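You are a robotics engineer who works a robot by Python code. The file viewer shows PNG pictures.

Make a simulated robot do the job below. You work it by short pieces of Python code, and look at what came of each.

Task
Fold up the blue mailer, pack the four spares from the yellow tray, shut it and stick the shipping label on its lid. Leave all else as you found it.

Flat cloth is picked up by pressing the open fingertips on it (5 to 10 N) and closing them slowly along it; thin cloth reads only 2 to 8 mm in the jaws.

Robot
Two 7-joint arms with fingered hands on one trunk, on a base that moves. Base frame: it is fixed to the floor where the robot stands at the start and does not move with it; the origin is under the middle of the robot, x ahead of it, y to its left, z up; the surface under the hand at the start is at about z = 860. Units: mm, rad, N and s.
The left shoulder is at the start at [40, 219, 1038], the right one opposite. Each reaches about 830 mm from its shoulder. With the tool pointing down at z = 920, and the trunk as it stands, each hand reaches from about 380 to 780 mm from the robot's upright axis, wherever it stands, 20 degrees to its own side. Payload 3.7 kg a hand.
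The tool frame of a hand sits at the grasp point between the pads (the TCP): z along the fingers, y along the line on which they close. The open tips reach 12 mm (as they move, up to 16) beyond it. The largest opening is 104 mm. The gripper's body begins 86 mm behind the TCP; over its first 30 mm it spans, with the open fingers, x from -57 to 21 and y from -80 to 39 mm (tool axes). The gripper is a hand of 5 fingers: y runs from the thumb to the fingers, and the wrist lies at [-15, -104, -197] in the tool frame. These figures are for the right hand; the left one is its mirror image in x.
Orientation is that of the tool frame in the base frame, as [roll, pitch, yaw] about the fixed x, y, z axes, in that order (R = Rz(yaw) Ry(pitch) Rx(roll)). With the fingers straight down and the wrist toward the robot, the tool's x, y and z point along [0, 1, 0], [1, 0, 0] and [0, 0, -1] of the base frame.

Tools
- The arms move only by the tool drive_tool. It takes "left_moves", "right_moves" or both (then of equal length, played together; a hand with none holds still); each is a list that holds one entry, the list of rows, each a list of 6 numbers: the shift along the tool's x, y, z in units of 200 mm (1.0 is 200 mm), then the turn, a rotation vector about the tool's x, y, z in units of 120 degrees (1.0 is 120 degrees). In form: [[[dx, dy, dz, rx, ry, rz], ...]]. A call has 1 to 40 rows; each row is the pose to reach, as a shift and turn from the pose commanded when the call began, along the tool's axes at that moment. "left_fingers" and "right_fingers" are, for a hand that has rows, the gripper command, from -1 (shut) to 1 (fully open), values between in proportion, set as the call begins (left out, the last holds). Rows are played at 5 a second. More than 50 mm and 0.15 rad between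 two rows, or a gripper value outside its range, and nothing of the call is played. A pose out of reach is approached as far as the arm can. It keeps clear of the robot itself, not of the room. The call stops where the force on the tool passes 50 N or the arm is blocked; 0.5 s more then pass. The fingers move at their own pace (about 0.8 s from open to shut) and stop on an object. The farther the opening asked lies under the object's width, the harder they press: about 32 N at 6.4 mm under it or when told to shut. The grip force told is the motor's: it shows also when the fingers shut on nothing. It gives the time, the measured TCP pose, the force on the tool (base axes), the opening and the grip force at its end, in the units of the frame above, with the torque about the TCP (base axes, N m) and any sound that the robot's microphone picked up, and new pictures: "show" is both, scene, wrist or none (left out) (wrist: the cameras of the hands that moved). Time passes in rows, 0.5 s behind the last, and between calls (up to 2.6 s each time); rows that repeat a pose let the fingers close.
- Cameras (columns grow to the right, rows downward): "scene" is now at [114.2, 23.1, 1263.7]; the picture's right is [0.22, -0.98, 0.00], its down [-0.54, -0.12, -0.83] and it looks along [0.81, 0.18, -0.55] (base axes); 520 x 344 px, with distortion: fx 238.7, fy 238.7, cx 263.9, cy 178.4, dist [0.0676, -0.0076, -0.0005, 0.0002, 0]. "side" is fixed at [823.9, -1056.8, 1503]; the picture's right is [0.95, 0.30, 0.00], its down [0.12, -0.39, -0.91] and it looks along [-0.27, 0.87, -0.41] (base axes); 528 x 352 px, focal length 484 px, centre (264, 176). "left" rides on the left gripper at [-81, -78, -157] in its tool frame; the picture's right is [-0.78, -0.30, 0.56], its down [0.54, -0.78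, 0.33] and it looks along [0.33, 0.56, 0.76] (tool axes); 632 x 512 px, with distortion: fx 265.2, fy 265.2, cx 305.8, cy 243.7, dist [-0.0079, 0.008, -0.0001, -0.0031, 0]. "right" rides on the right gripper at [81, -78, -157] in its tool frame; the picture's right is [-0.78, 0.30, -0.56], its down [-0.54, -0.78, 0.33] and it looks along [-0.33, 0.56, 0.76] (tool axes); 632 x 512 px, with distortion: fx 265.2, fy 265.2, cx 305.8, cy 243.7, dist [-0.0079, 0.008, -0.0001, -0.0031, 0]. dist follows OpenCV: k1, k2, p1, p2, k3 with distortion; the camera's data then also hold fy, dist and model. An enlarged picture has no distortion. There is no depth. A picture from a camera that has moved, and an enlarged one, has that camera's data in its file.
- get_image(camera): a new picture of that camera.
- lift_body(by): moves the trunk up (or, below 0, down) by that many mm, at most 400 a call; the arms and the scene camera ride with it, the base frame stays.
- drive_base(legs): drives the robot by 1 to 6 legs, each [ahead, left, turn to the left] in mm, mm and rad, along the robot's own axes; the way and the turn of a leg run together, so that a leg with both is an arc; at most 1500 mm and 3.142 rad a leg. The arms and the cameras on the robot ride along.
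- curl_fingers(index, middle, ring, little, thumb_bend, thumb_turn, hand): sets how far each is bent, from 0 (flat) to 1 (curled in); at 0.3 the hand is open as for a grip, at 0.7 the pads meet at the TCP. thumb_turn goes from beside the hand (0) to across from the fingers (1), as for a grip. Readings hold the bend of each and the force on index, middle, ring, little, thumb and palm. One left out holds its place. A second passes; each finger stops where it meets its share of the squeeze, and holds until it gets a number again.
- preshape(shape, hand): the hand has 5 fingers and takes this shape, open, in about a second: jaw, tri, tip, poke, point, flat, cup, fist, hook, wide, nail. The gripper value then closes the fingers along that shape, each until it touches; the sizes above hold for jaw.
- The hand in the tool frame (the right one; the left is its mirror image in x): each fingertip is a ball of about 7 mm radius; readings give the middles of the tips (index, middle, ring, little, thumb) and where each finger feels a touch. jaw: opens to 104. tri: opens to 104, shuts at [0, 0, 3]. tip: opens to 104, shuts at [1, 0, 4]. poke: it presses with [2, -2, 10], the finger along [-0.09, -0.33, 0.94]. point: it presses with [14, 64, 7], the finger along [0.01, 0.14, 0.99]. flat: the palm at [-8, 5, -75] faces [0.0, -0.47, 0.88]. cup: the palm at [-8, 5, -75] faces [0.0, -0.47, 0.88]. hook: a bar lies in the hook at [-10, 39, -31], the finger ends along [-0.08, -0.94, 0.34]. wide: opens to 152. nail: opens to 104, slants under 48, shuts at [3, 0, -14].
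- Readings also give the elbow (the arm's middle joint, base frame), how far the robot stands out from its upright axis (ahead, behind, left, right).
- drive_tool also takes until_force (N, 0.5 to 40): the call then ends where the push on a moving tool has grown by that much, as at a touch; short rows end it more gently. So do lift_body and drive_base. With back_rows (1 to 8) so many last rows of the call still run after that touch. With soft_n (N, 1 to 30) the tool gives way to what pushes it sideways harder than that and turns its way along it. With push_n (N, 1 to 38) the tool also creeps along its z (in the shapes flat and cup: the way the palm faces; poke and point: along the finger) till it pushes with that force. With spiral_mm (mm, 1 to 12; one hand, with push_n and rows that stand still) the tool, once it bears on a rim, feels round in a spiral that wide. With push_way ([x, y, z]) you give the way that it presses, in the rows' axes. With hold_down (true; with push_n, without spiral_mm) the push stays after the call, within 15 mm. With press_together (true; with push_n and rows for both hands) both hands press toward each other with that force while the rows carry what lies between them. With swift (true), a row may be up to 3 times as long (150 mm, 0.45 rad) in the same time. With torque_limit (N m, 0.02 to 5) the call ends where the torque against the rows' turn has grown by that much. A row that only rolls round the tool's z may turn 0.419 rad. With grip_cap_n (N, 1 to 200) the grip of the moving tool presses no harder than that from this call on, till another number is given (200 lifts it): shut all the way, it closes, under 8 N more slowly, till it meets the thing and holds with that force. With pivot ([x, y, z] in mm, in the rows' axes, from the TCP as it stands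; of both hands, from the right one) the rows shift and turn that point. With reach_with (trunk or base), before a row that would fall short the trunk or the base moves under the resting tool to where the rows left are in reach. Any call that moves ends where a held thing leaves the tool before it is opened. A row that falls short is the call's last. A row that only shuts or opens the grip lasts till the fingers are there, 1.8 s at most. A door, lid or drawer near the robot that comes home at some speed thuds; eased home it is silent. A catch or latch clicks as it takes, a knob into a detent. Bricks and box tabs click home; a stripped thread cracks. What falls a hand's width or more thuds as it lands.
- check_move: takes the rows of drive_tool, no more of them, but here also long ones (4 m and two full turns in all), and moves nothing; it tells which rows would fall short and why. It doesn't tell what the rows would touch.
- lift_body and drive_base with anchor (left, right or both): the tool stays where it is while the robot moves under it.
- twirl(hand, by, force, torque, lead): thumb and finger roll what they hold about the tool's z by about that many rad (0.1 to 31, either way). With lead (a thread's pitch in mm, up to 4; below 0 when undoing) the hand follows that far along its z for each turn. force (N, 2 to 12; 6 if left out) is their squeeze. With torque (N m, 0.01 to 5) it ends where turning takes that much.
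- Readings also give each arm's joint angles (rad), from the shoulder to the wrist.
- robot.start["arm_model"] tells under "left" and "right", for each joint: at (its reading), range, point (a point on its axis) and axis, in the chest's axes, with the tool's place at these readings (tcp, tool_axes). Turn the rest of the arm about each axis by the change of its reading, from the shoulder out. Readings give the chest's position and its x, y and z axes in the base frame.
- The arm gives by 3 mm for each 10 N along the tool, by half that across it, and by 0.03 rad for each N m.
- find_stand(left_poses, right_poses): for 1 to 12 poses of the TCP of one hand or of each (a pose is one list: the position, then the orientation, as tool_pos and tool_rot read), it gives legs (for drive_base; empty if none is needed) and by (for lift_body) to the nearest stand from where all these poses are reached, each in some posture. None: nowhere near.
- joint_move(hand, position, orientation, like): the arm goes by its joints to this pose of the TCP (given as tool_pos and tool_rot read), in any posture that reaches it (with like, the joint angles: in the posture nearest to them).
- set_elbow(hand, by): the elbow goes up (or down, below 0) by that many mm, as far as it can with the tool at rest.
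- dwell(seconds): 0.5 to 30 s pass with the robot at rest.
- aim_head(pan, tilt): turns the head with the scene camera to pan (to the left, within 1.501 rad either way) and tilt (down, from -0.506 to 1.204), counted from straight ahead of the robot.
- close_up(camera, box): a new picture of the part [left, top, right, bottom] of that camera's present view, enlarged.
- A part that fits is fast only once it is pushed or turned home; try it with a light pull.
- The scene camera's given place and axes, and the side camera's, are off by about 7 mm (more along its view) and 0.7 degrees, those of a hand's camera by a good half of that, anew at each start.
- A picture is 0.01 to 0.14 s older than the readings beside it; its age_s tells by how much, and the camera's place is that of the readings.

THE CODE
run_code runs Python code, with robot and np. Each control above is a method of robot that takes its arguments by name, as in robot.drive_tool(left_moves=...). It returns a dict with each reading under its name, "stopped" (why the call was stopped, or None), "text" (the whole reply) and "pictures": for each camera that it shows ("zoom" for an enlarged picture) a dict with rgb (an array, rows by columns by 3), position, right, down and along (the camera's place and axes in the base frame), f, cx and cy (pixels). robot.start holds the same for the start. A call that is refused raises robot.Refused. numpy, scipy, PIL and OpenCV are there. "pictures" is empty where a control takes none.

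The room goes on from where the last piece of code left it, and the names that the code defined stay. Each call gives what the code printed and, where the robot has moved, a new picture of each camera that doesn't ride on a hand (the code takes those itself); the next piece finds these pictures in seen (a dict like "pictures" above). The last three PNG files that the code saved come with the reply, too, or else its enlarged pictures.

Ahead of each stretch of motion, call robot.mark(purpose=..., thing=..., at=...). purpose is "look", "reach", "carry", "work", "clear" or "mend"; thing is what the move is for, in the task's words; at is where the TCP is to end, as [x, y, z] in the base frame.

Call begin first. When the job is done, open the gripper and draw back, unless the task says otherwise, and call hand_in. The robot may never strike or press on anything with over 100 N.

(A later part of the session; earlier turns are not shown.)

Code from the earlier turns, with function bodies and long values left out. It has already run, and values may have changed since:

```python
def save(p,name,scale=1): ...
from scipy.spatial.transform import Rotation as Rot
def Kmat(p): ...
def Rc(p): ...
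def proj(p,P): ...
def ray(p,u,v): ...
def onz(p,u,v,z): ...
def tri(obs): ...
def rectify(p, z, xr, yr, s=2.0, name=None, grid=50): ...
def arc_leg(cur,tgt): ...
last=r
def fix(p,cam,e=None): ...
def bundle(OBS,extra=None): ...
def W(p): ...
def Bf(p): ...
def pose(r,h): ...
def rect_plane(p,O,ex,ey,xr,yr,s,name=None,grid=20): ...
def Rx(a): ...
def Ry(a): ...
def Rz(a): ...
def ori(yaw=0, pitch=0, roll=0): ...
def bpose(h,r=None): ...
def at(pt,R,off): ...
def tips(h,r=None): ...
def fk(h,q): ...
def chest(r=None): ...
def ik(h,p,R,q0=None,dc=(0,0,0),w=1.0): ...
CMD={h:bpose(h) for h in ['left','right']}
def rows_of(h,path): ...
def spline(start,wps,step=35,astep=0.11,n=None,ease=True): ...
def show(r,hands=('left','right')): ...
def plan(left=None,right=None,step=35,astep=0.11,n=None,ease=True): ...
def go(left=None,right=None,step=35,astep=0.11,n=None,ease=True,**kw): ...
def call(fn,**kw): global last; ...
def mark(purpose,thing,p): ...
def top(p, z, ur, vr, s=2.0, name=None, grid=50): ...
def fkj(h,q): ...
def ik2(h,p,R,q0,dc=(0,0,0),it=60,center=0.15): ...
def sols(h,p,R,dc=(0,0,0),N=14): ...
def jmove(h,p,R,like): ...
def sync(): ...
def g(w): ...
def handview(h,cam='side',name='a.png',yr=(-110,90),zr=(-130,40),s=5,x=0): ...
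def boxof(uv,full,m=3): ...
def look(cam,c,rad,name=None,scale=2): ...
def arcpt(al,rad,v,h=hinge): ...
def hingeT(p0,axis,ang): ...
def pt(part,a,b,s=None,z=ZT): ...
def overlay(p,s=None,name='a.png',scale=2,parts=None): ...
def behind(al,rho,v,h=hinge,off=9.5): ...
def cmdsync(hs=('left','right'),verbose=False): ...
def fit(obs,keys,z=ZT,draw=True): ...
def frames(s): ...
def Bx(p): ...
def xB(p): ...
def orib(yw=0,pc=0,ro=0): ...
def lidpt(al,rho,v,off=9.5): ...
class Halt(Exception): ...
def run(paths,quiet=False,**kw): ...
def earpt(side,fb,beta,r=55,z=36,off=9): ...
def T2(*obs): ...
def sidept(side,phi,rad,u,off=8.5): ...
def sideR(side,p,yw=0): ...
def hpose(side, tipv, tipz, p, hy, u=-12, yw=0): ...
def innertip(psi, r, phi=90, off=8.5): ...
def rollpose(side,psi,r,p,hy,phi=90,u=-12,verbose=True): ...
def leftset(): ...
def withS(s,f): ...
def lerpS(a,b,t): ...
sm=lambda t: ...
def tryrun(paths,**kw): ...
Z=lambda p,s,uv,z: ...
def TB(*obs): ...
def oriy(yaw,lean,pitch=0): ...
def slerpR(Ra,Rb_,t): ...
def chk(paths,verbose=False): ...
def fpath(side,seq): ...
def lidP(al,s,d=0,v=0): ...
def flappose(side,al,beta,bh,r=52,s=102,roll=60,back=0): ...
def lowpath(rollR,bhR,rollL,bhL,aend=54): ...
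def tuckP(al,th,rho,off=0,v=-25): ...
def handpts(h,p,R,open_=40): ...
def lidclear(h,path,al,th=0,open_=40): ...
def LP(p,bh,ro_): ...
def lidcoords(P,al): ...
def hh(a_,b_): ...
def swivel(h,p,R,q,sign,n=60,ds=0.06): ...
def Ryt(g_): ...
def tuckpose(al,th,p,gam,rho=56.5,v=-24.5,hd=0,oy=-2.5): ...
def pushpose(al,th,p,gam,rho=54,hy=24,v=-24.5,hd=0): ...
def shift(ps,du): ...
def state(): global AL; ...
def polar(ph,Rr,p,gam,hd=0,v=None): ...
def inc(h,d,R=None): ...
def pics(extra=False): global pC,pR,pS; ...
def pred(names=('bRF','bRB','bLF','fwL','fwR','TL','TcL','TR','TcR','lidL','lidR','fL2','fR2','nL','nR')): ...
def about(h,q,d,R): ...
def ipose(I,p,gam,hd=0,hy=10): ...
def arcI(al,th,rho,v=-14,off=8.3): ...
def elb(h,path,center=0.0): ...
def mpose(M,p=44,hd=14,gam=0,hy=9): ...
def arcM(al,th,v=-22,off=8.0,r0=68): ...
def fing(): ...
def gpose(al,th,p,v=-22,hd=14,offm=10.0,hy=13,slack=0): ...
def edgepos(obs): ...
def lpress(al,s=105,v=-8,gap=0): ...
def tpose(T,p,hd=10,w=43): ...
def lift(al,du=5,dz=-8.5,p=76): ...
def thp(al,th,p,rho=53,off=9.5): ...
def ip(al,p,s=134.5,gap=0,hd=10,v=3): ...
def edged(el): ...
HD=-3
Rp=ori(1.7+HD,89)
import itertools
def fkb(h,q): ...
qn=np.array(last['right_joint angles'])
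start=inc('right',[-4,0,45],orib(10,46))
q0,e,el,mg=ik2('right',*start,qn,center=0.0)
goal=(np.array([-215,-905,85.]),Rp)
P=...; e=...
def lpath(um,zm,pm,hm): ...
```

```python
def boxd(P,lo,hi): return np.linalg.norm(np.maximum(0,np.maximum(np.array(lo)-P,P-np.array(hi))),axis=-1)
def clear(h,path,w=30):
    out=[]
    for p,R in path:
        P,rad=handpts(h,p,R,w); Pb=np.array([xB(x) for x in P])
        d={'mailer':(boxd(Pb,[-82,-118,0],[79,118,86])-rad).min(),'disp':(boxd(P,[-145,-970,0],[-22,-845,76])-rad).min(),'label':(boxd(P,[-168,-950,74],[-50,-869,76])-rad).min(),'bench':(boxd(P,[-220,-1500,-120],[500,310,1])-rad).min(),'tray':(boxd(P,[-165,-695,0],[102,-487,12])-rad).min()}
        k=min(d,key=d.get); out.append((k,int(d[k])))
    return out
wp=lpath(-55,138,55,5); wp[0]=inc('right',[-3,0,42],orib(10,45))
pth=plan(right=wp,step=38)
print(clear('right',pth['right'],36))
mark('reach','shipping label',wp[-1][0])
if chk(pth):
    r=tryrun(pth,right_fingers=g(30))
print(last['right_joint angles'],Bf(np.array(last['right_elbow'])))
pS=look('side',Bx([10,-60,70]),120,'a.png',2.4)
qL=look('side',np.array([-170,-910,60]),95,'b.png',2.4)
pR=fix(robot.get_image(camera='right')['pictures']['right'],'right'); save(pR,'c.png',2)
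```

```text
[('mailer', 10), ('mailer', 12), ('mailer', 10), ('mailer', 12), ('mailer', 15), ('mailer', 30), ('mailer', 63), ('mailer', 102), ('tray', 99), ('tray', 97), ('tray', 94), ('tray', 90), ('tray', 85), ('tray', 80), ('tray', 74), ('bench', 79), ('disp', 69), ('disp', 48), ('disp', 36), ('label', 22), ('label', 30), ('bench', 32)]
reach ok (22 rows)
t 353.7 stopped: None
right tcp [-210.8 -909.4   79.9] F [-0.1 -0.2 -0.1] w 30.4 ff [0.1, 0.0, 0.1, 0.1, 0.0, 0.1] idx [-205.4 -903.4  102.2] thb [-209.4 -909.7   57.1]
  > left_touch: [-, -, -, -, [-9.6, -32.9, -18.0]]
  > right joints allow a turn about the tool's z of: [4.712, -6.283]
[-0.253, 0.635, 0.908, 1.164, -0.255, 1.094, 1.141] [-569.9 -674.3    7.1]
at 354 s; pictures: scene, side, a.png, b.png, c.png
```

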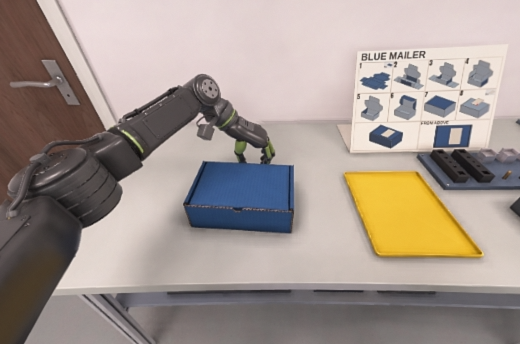

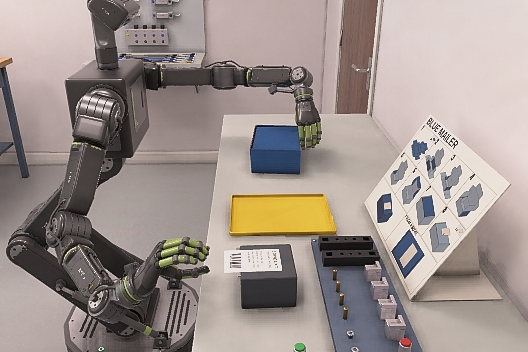

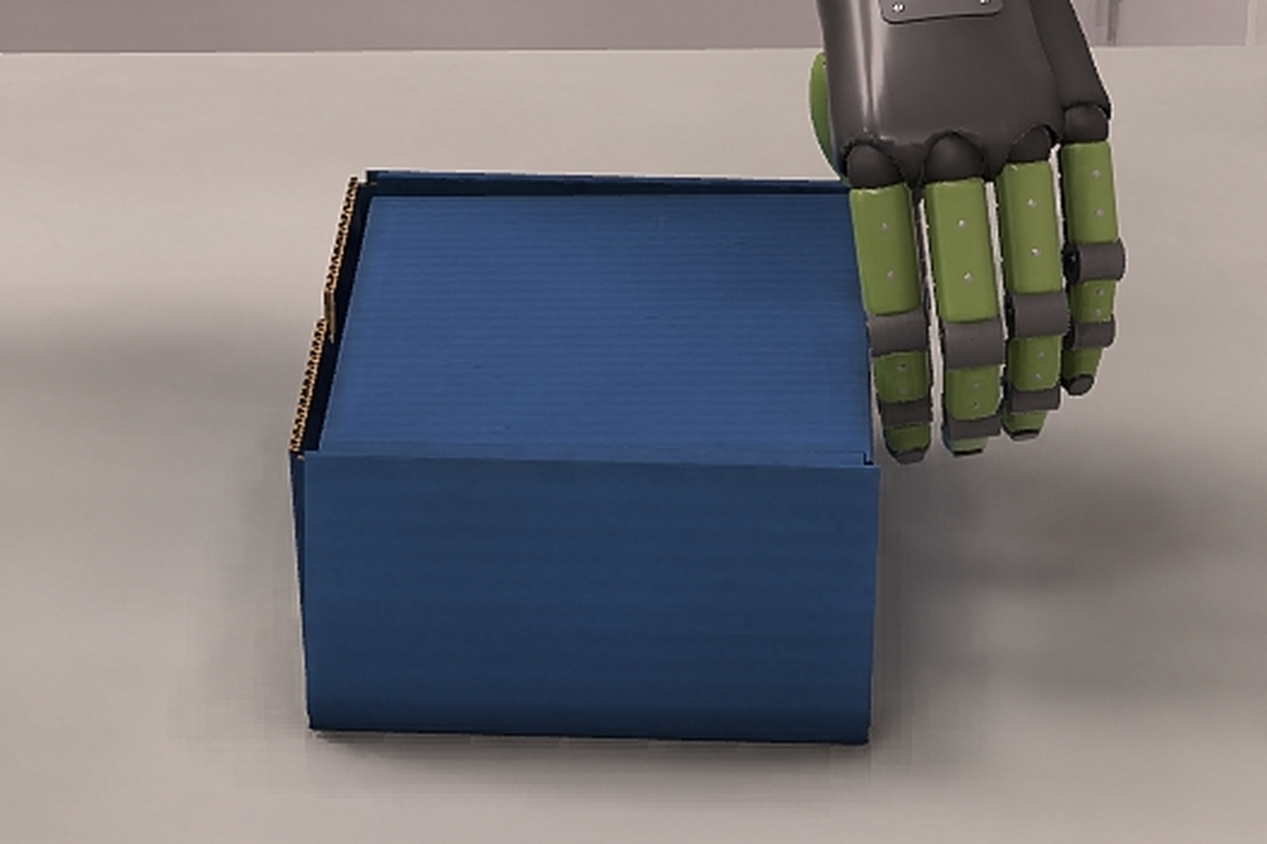

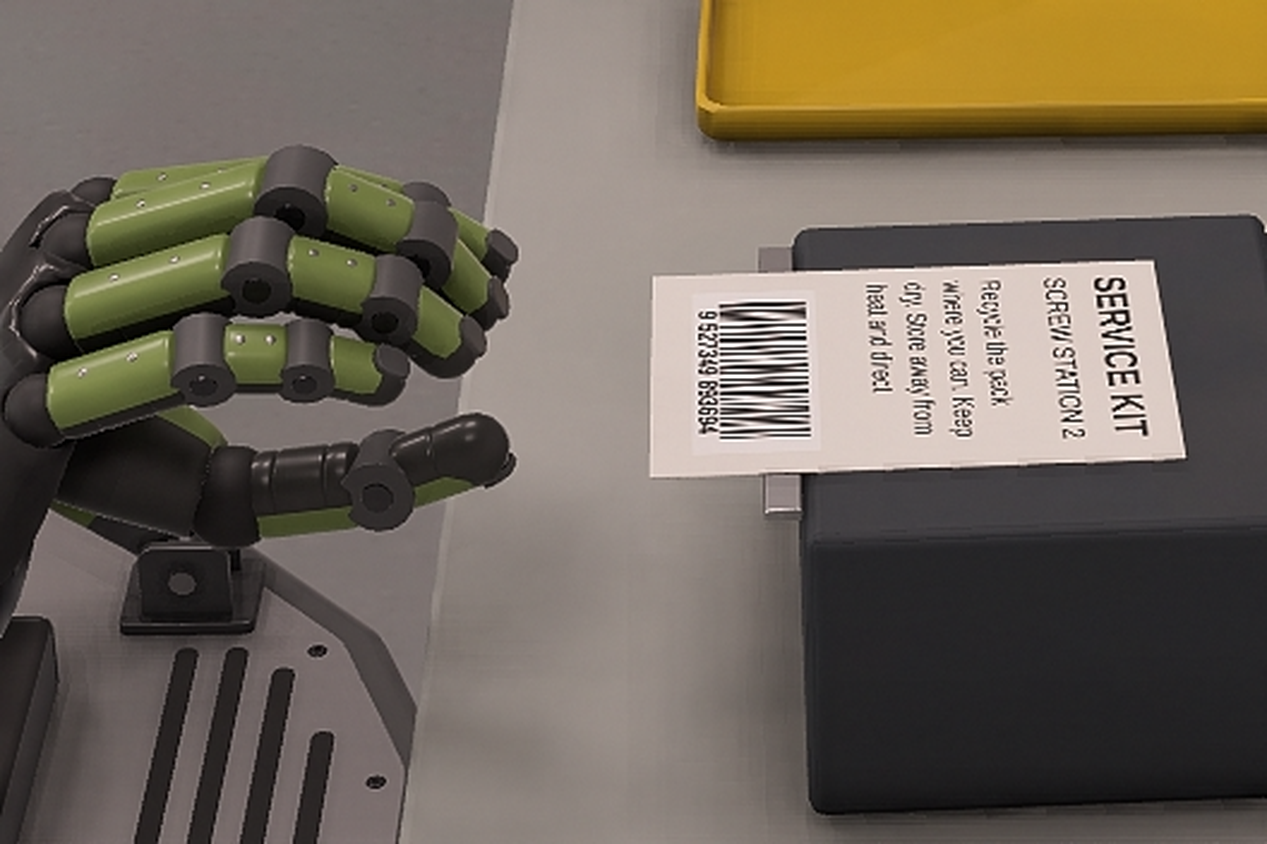

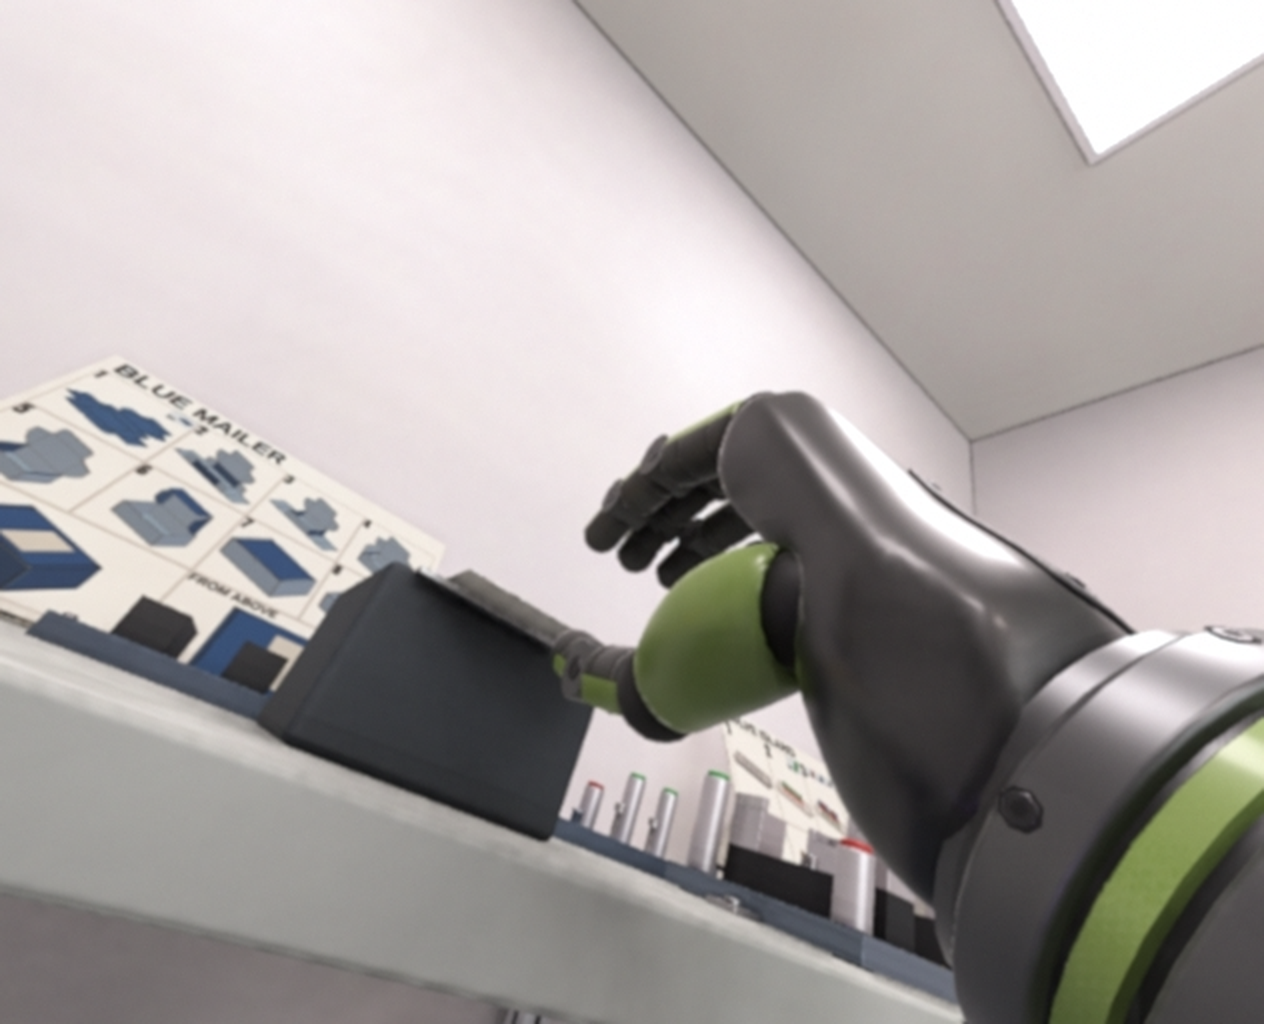

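```python
qR=look('right',np.array([-160,-890,74]),35,'a.png',2)
print('thumb in side',((proj(qL,W(tips('right')[4]))[0]+.5)*2.4-.5).round(0),'index',((proj(qL,W(tips('right')[0]))[0]+.5)*2.4-.5).round(0))
print(TB((qL,2.4,(652,276)),(pR,2,(469,570))))
print(TB((qL,2.4,(760,248)),(pR,2,(421,568))))
print('thumb in hand cam',((proj(pR,W(tips('right')[4]))[0]+.5)*2-.5).round(0),((proj(pR,W(tips('right')[0]))[0]+.5)*2-.5).round(0))
print(((proj(qR,np.array([W(np.array([-168,-873,z])) for z in (70,75,80)]))+.5)*2-.5).round(0))
```

```text
thumb in side [462. 439.] index [473. 251.]
(array([-168.5, -870.9,   74.4]), array([0.7, 0.7]))
(array([-144.1, -858.7,   73.5]), array([0.6, 0.6]))
thumb in hand cam [590. 653.] [612. 533.]
[[431. 425.]
 [468. 354.]
 [504. 285.]]
at 354 s; pictures: a.png
```

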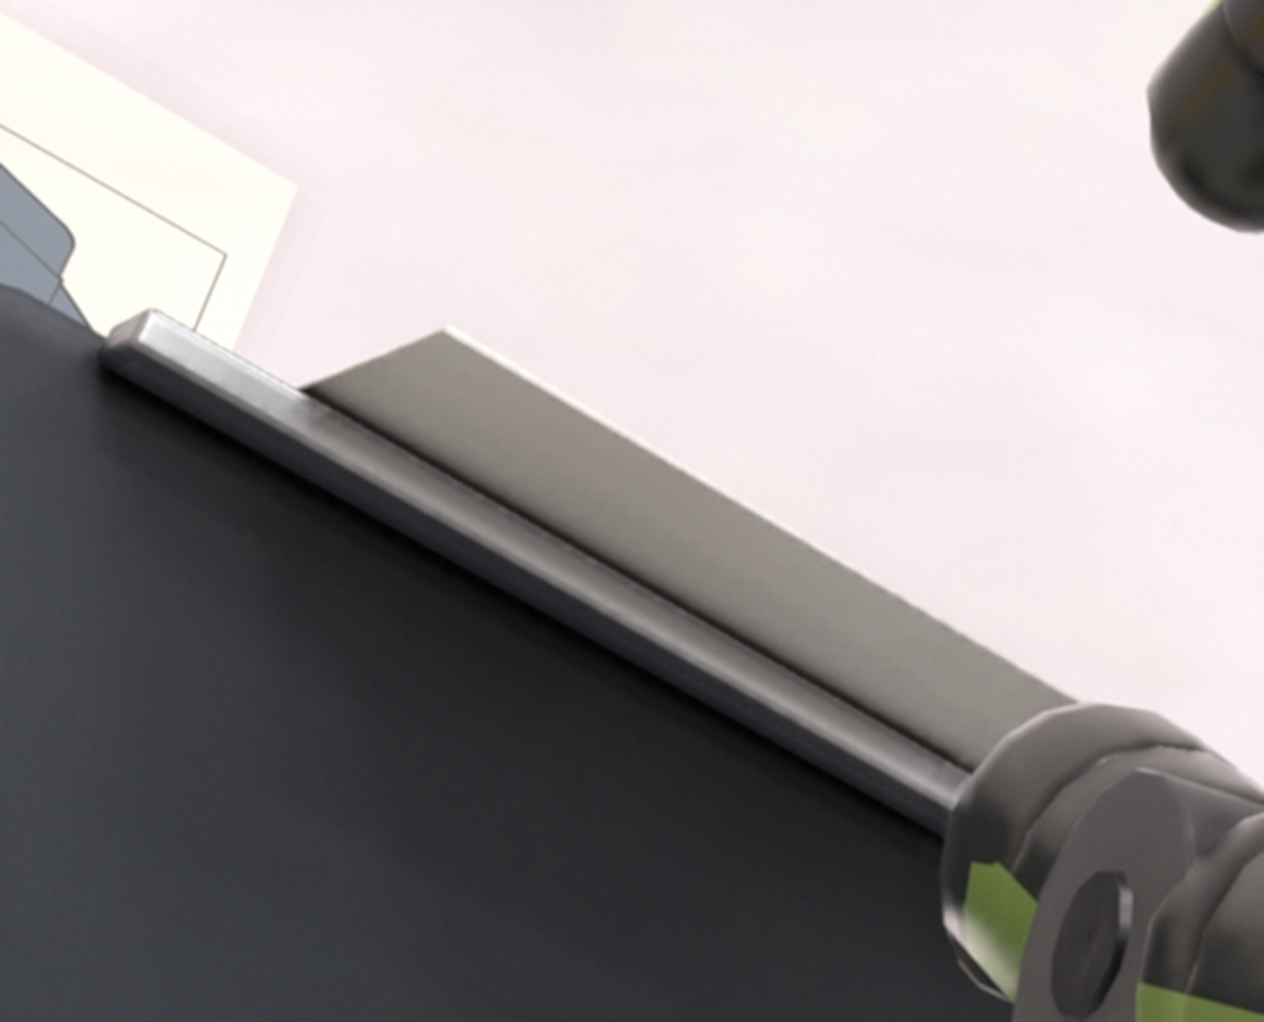

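```python
pm,Rm=bpose('right'); off=CMD['right'][0]-pm; print(off.round(1), Rot.from_matrix(Rm.T@CMD['right'][1]).as_rotvec(degrees=True).round(2))
Rp2=ori(1.7+HD,91)
tgt=np.array([-160.5,-907,75.0])+off*0.7
wp=[(np.array([-185,-907,75.3])+off*0.7,Rp2),(tgt,Rp2)]
pth=plan(right=wp,n=5)
print(clear('right',pth['right'],30))
mark('reach','shipping label',tgt)
if chk(pth):
    r=tryrun(pth)
qL=look('side',np.array([-150,-910,65]),60,'a.png',2.4)
qR=look('right',np.array([-160,-900,74]),45,'b.png',2)
print(tips('right').round(1))
```

```text
[-1.2  1.4 -1.9] [-0.7  0.1  0.1]
[('bench', 30), ('label', 22), ('label', 14), ('label', 12), ('disp', 6)]
reach ok (5 rows)
t 355.1 stopped: None
right tcp [-159.4 -906.7   74. ] F [ 0.7  0.9 -1. ] w 30.4 ff [0.0, 0.0, 0.1, 0.1, 0.0, 0.0] idx [-154.8 -900.7   96.5] thb [-157.3 -907.    51.3]
  > left_touch: [-, -, -, -, [-8.8, -33.2, -18.5]]
  > right joints allow a turn about the tool's z of: [4.712, -6.283]
[[-154.8 -900.7   96.5]
 [-156.4 -916.9   95.6]
 [-159.4 -934.6   97.3]
 [-172.9 -948.4   99.4]
 [-157.3 -907.    51.3]]
at 355 s; pictures: scene, side, a.png, b.png
```

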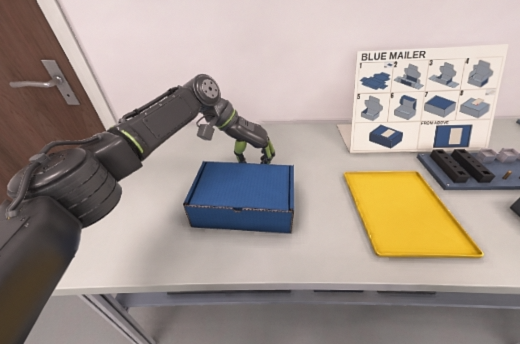

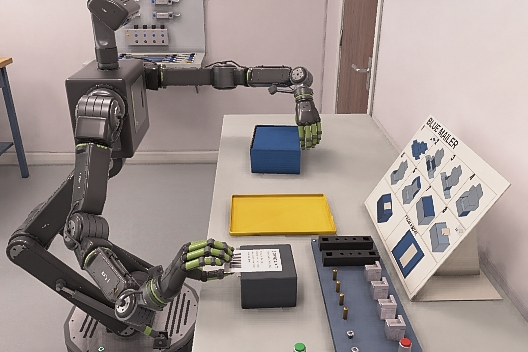

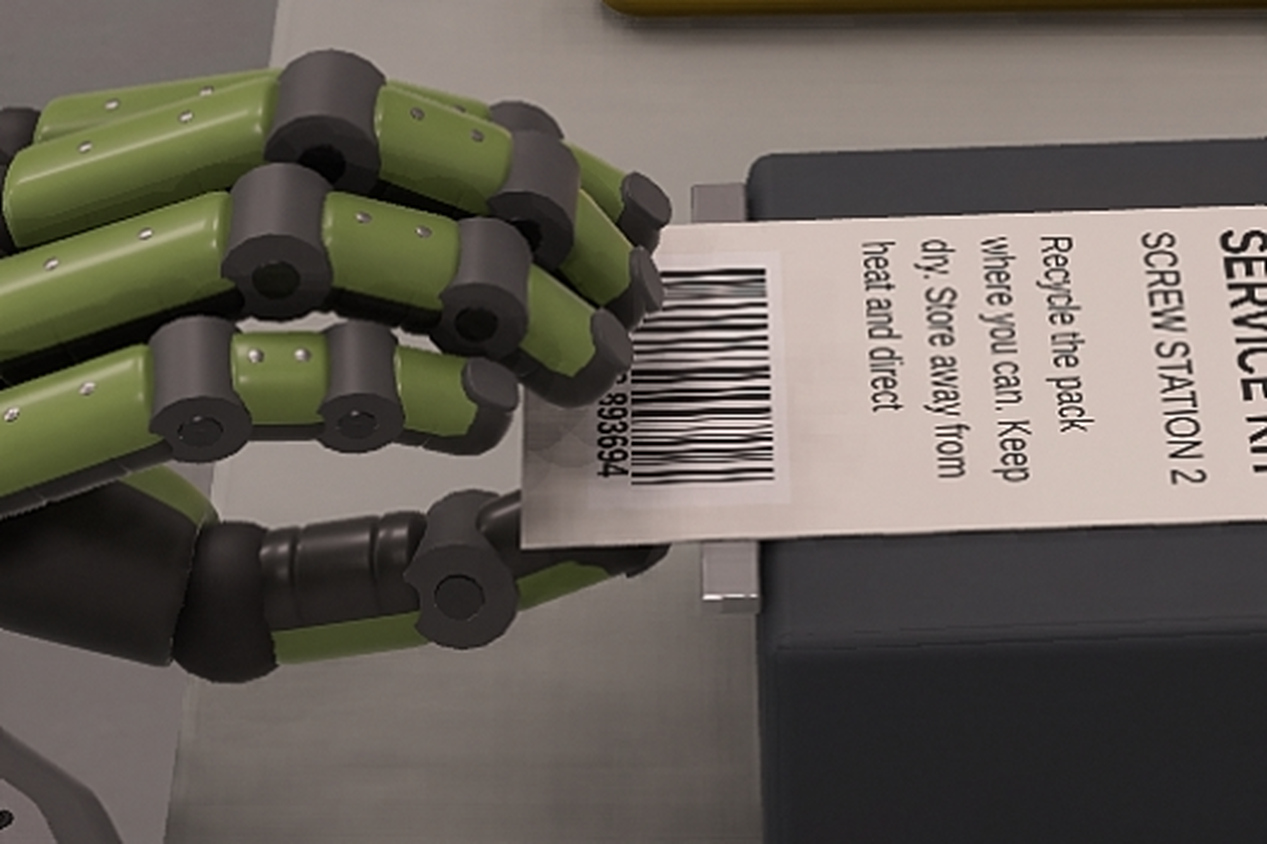

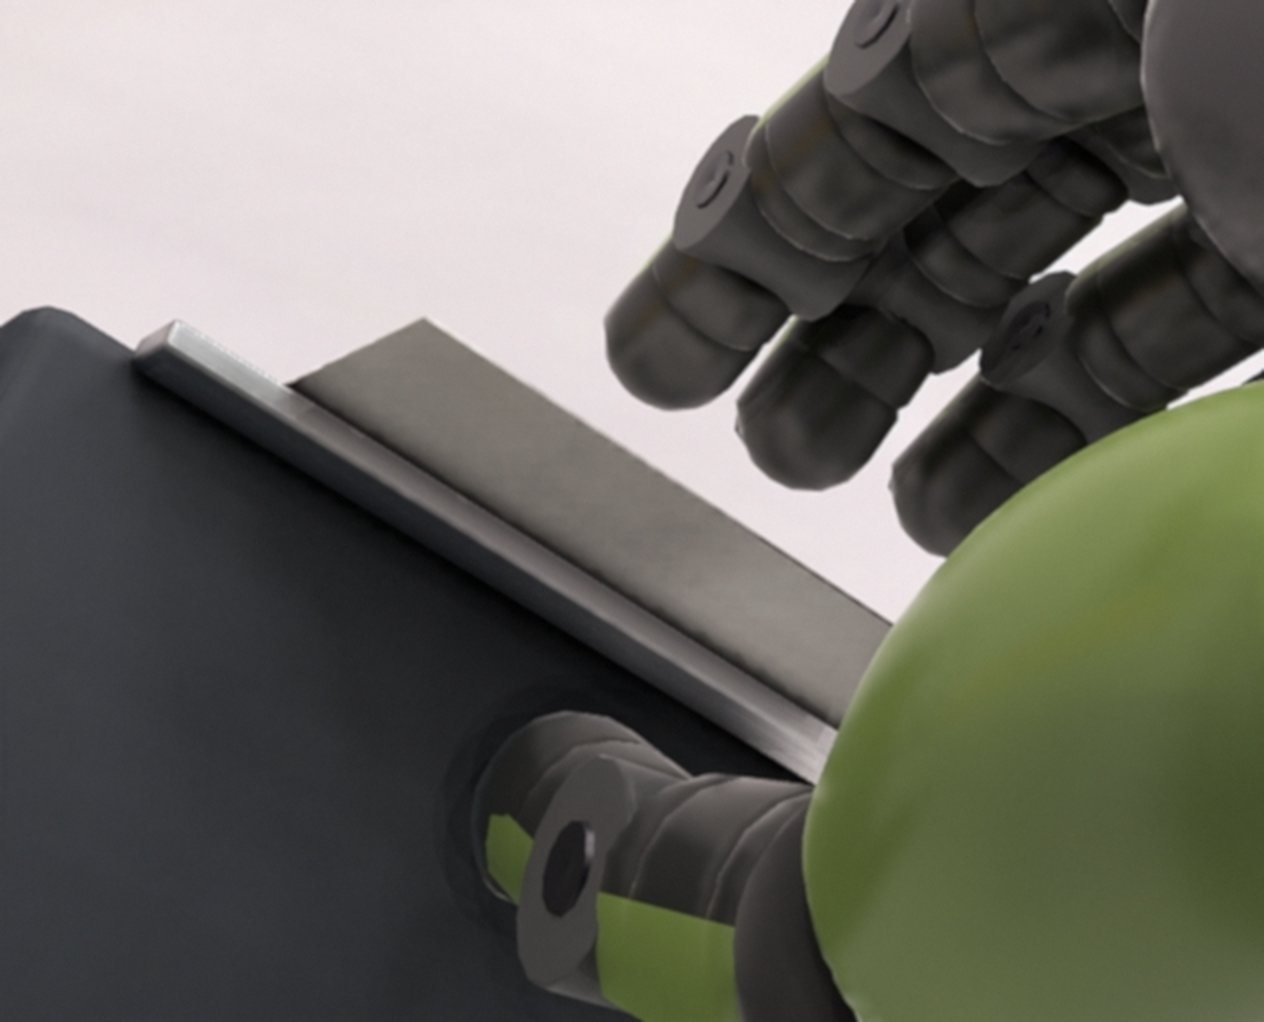

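```python
c=CMD['right']; w=(c[0]+np.array([-0.5,0,0.9]),c[1])
mark('reach','shipping label',w[0])
r=tryrun({'right':[w,w,w]},right_fingers=-1,grip_cap_n=12)
print(last['right_fingertips'],last['right_ft_torque'])
qL=look('side',np.array([-130,-910,65]),75,'a.png',2.4)
qR=look('right',np.array([-160,-900,74]),45,'b.png',2)
```

```text
t 356.2 stopped: None
right tcp [-159.6 -907.4   76.7] F [-0.4  0.   0.6] w 6.4 ff [0.0, 0.0, 1.2, 0.0, 0.0, 0.0] idx [-156.2 -901.6   85.2] thb [-156.6 -907.4   66. ]
  > left_mean force: [0.35, -0.11, -0.02]
  > left_touch: [-, -, -, -, [-8.9, -32.5, -18.7]]
  > right_mean force: [0.14, 0.05, 0.53]
  > right_touch: [-, -, [-28.5, 1.1, 1.3], -, -]
  > right joints allow a turn about the tool's z of: [4.712, -6.283]
[[5.9, 8.5, 3.3], [-10.5, 10.0, 4.1], [-28.0, 5.8, 0.5], [-42.0, 12.1, -12.2], [0.1, -10.7, 3.0]] [-0.05, -0.02, -0.01]
at 356 s; pictures: scene, side, a.png, b.png
```

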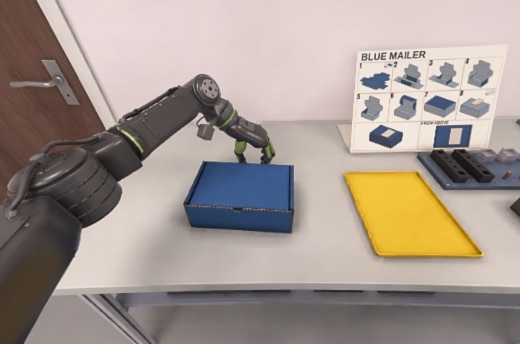

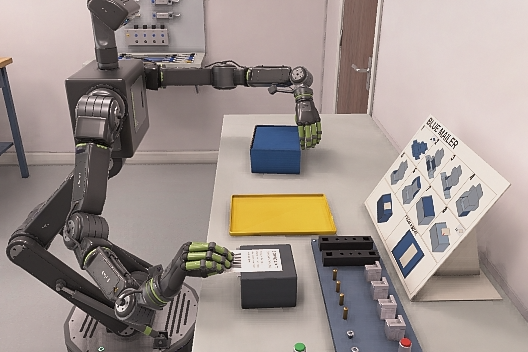

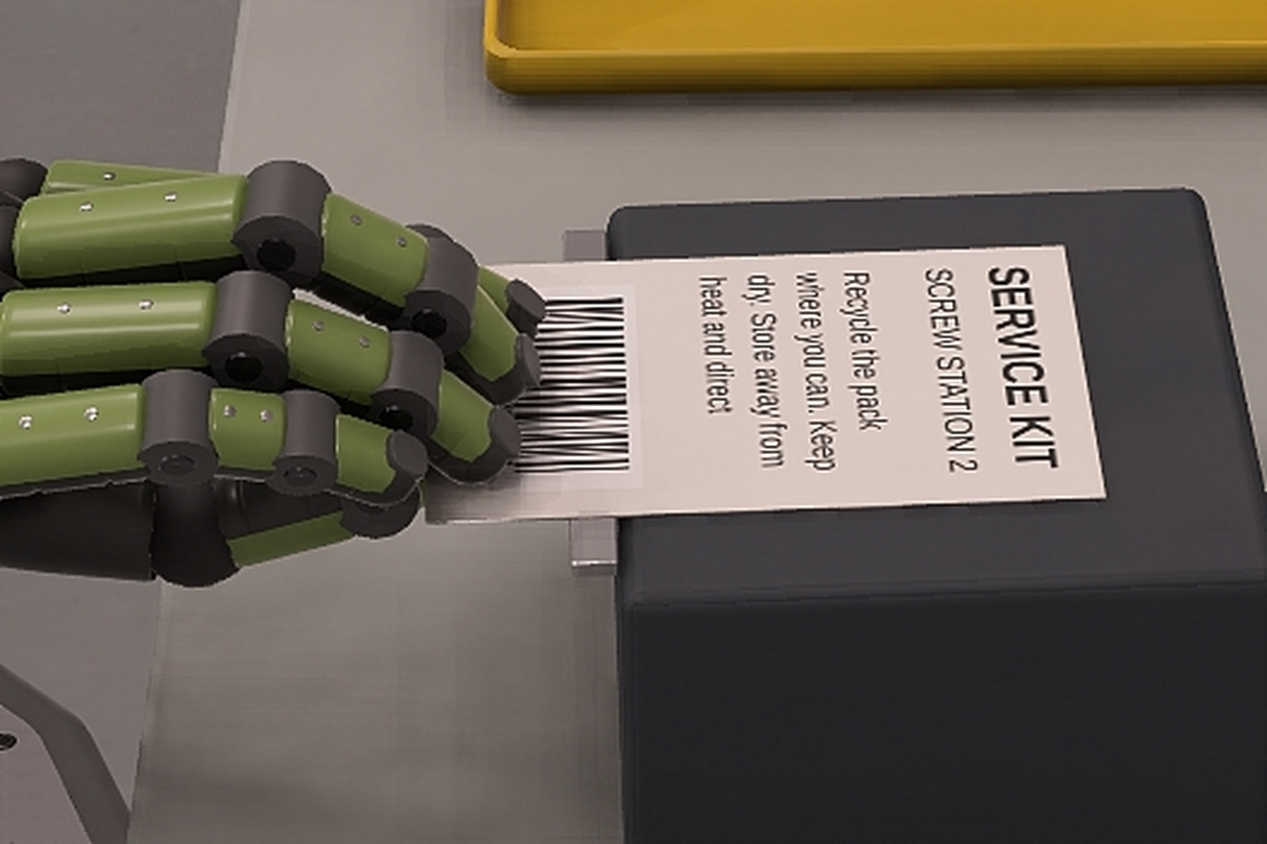

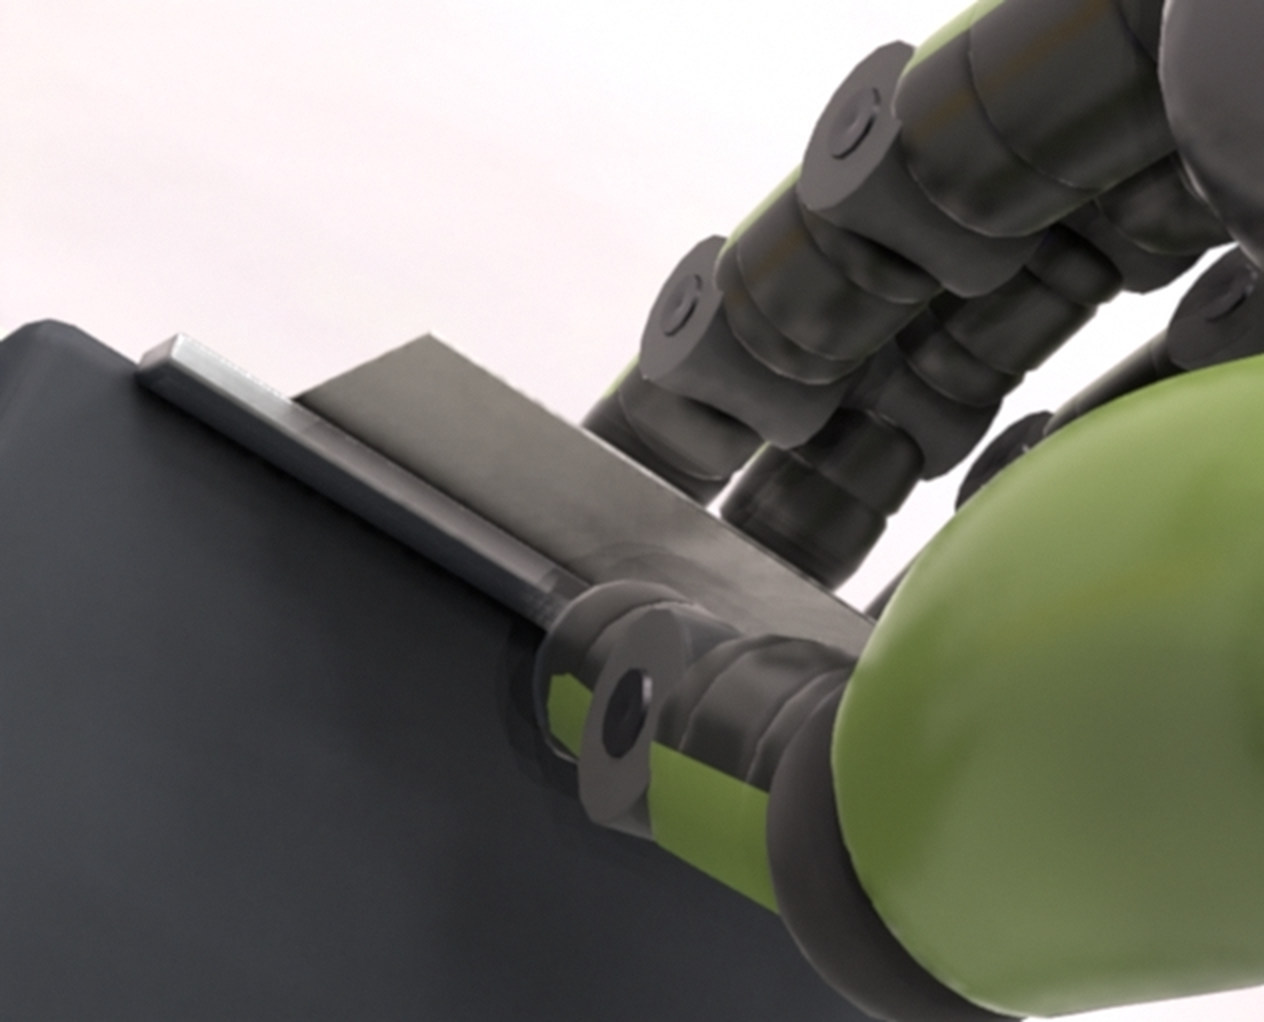

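```python
r=call('dwell',seconds=0.5); show(r,('right',)); print(last['right_fingertips'],last['right_ft_torque'],last['right_gripper_force'])
qL=look('side',np.array([-130,-910,65]),75,'a.png',2.4)
qR=look('right',np.array([-160,-900,74]),45,'b.png',2)
```

```text
t 356.7 stopped: None
right tcp [-159.8 -907.2   77. ] F [1.1 0.8 1.4] w 0.2 ff [2.3, 1.0, 0.6, 0.1, 1.8, 0.0] idx [-154.7 -901.4   83.2] thb [-156.9 -907.9   70.7]
  > left_mean force: [0.48, 0.16, -0.21]
  > left_touch: [-, -, -, -, [-9.3, -32.4, -17.7]]
  > right_mean force: [-0.28, -0.16, 1.73]
  > right_touch: [[6.5, -0.3, 5.1], [-10.4, -0.5, 4.0], [-27.4, 0.8, -0.1], -, [0.3, 0.0, 2.7]]
[[6.0, 6.2, 4.9], [-11.1, 6.0, 4.4], [-28.1, 5.9, 0.3], [-41.8, 4.8, -12.3], [-0.6, -6.3, 2.9]] [-0.05, -0.01, 0.0] 12.3
at 357 s; pictures: scene, side, a.png, b.png
```

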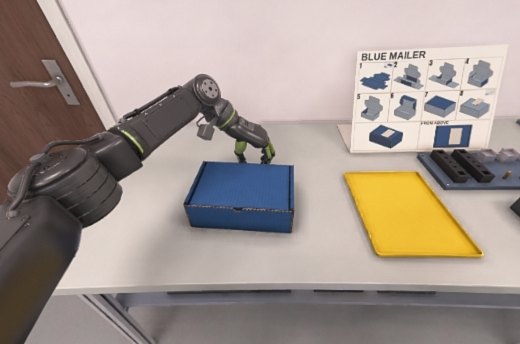

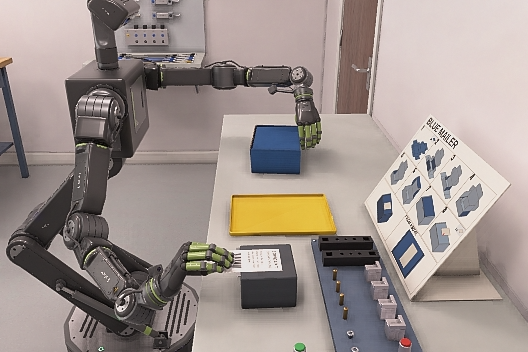

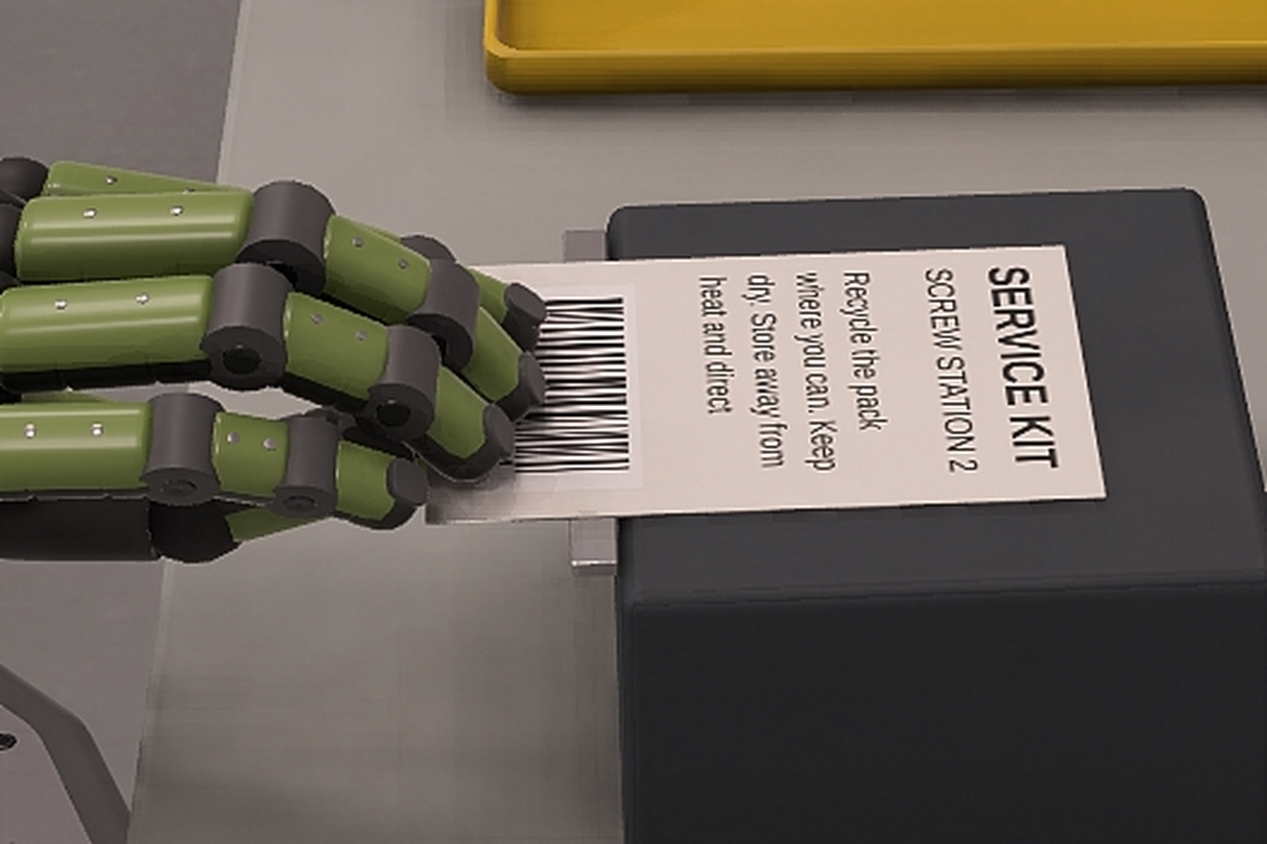

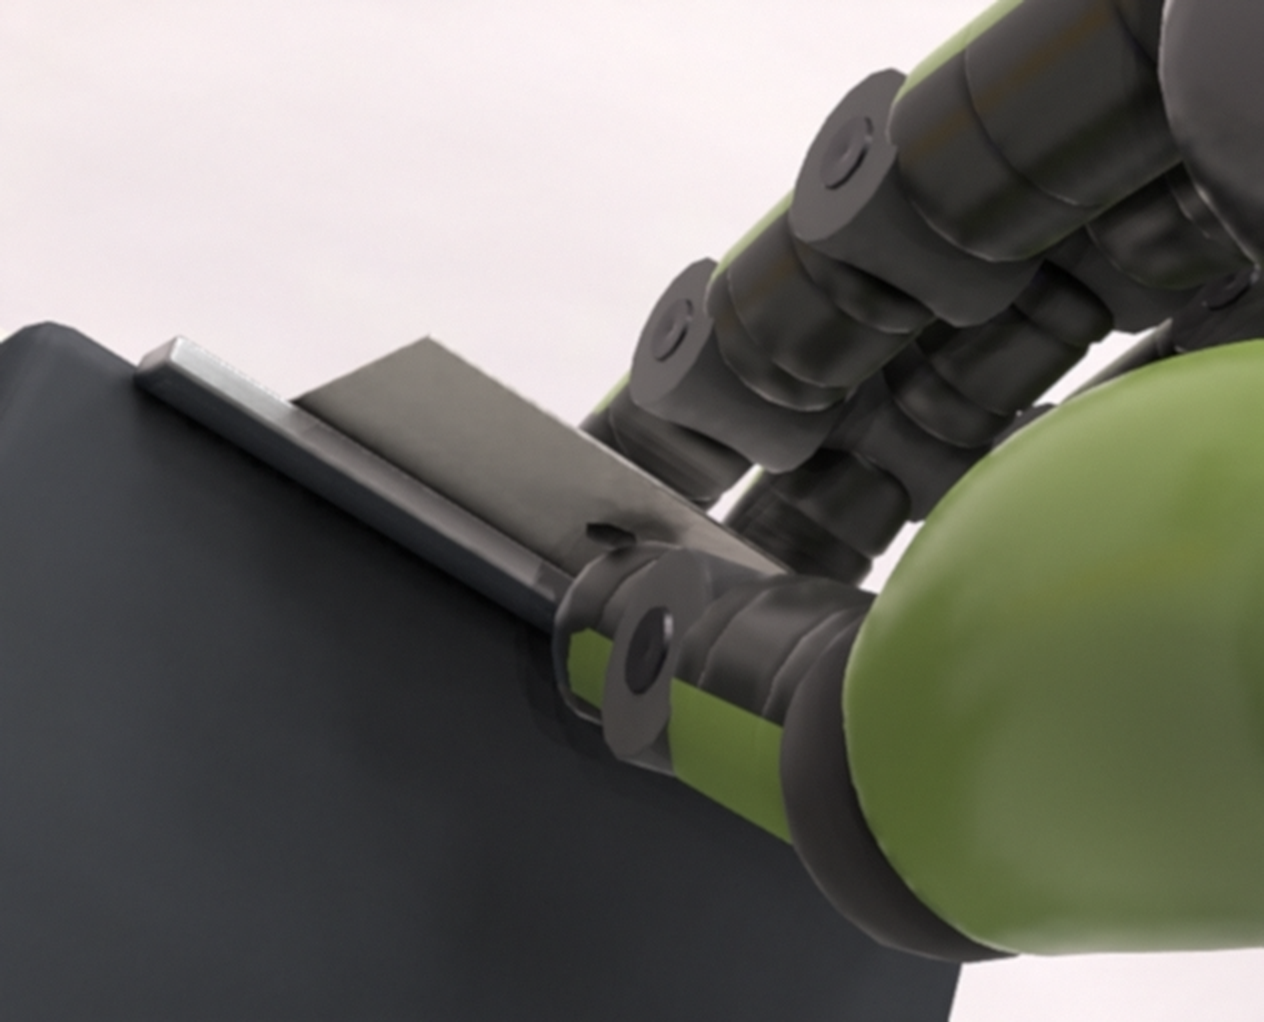

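```python
c=CMD['right']
rows_=[(c[0]+np.array(d,float),c[1]) for d in [(0,0,1),(0,0,2),(-1,0,5),(-3,0,10),(-5,0,15),(-7,0,20),(-9,0,25)]]
pth={'right':rows_}
mark('carry','shipping label',rows_[-1][0])
if chk(pth): r=tryrun(pth,until_force=9)
print(last['right_fingertips'],last['right_ft_torque'],last['right_gripper_force'])
qL=look('side',np.array([-130,-910,85]),80,'a.png',2.4)
qR=look('right',np.array([-140,-900,95]),80,'b.png',2)
```

```text
reach ok (7 rows)
t 358.7 stopped: None
right tcp [-167.9 -906.7  100.6] F [ 0.7  0.1 -0.3] w 0.2 ff [6.9, 1.9, 1.0, 0.3, 9.7, 0.1] idx [-164.3 -899.9  105. ] thb [-165.6 -906.    94.5]
  > left_touch: [-, -, -, -, [-8.7, -33.6, -18.3]]
  > right_touch: [[6.3, 0.5, 4.1], [-10.7, -0.3, 1.9], [-26.7, 0.2, -0.8], -, [-0.5, -1.0, 2.6]]
  > right joints allow a turn about the tool's z of: [4.538, -6.283]
[[6.8, 4.4, 3.5], [-10.8, 4.5, 3.0], [-27.3, 4.7, -0.5], [-42.2, 1.4, -12.4], [0.7, -6.1, 2.3]] [0.01, -0.02, 0.0] 11.8
at 359 s; pictures: scene, side, a.png, b.png
```

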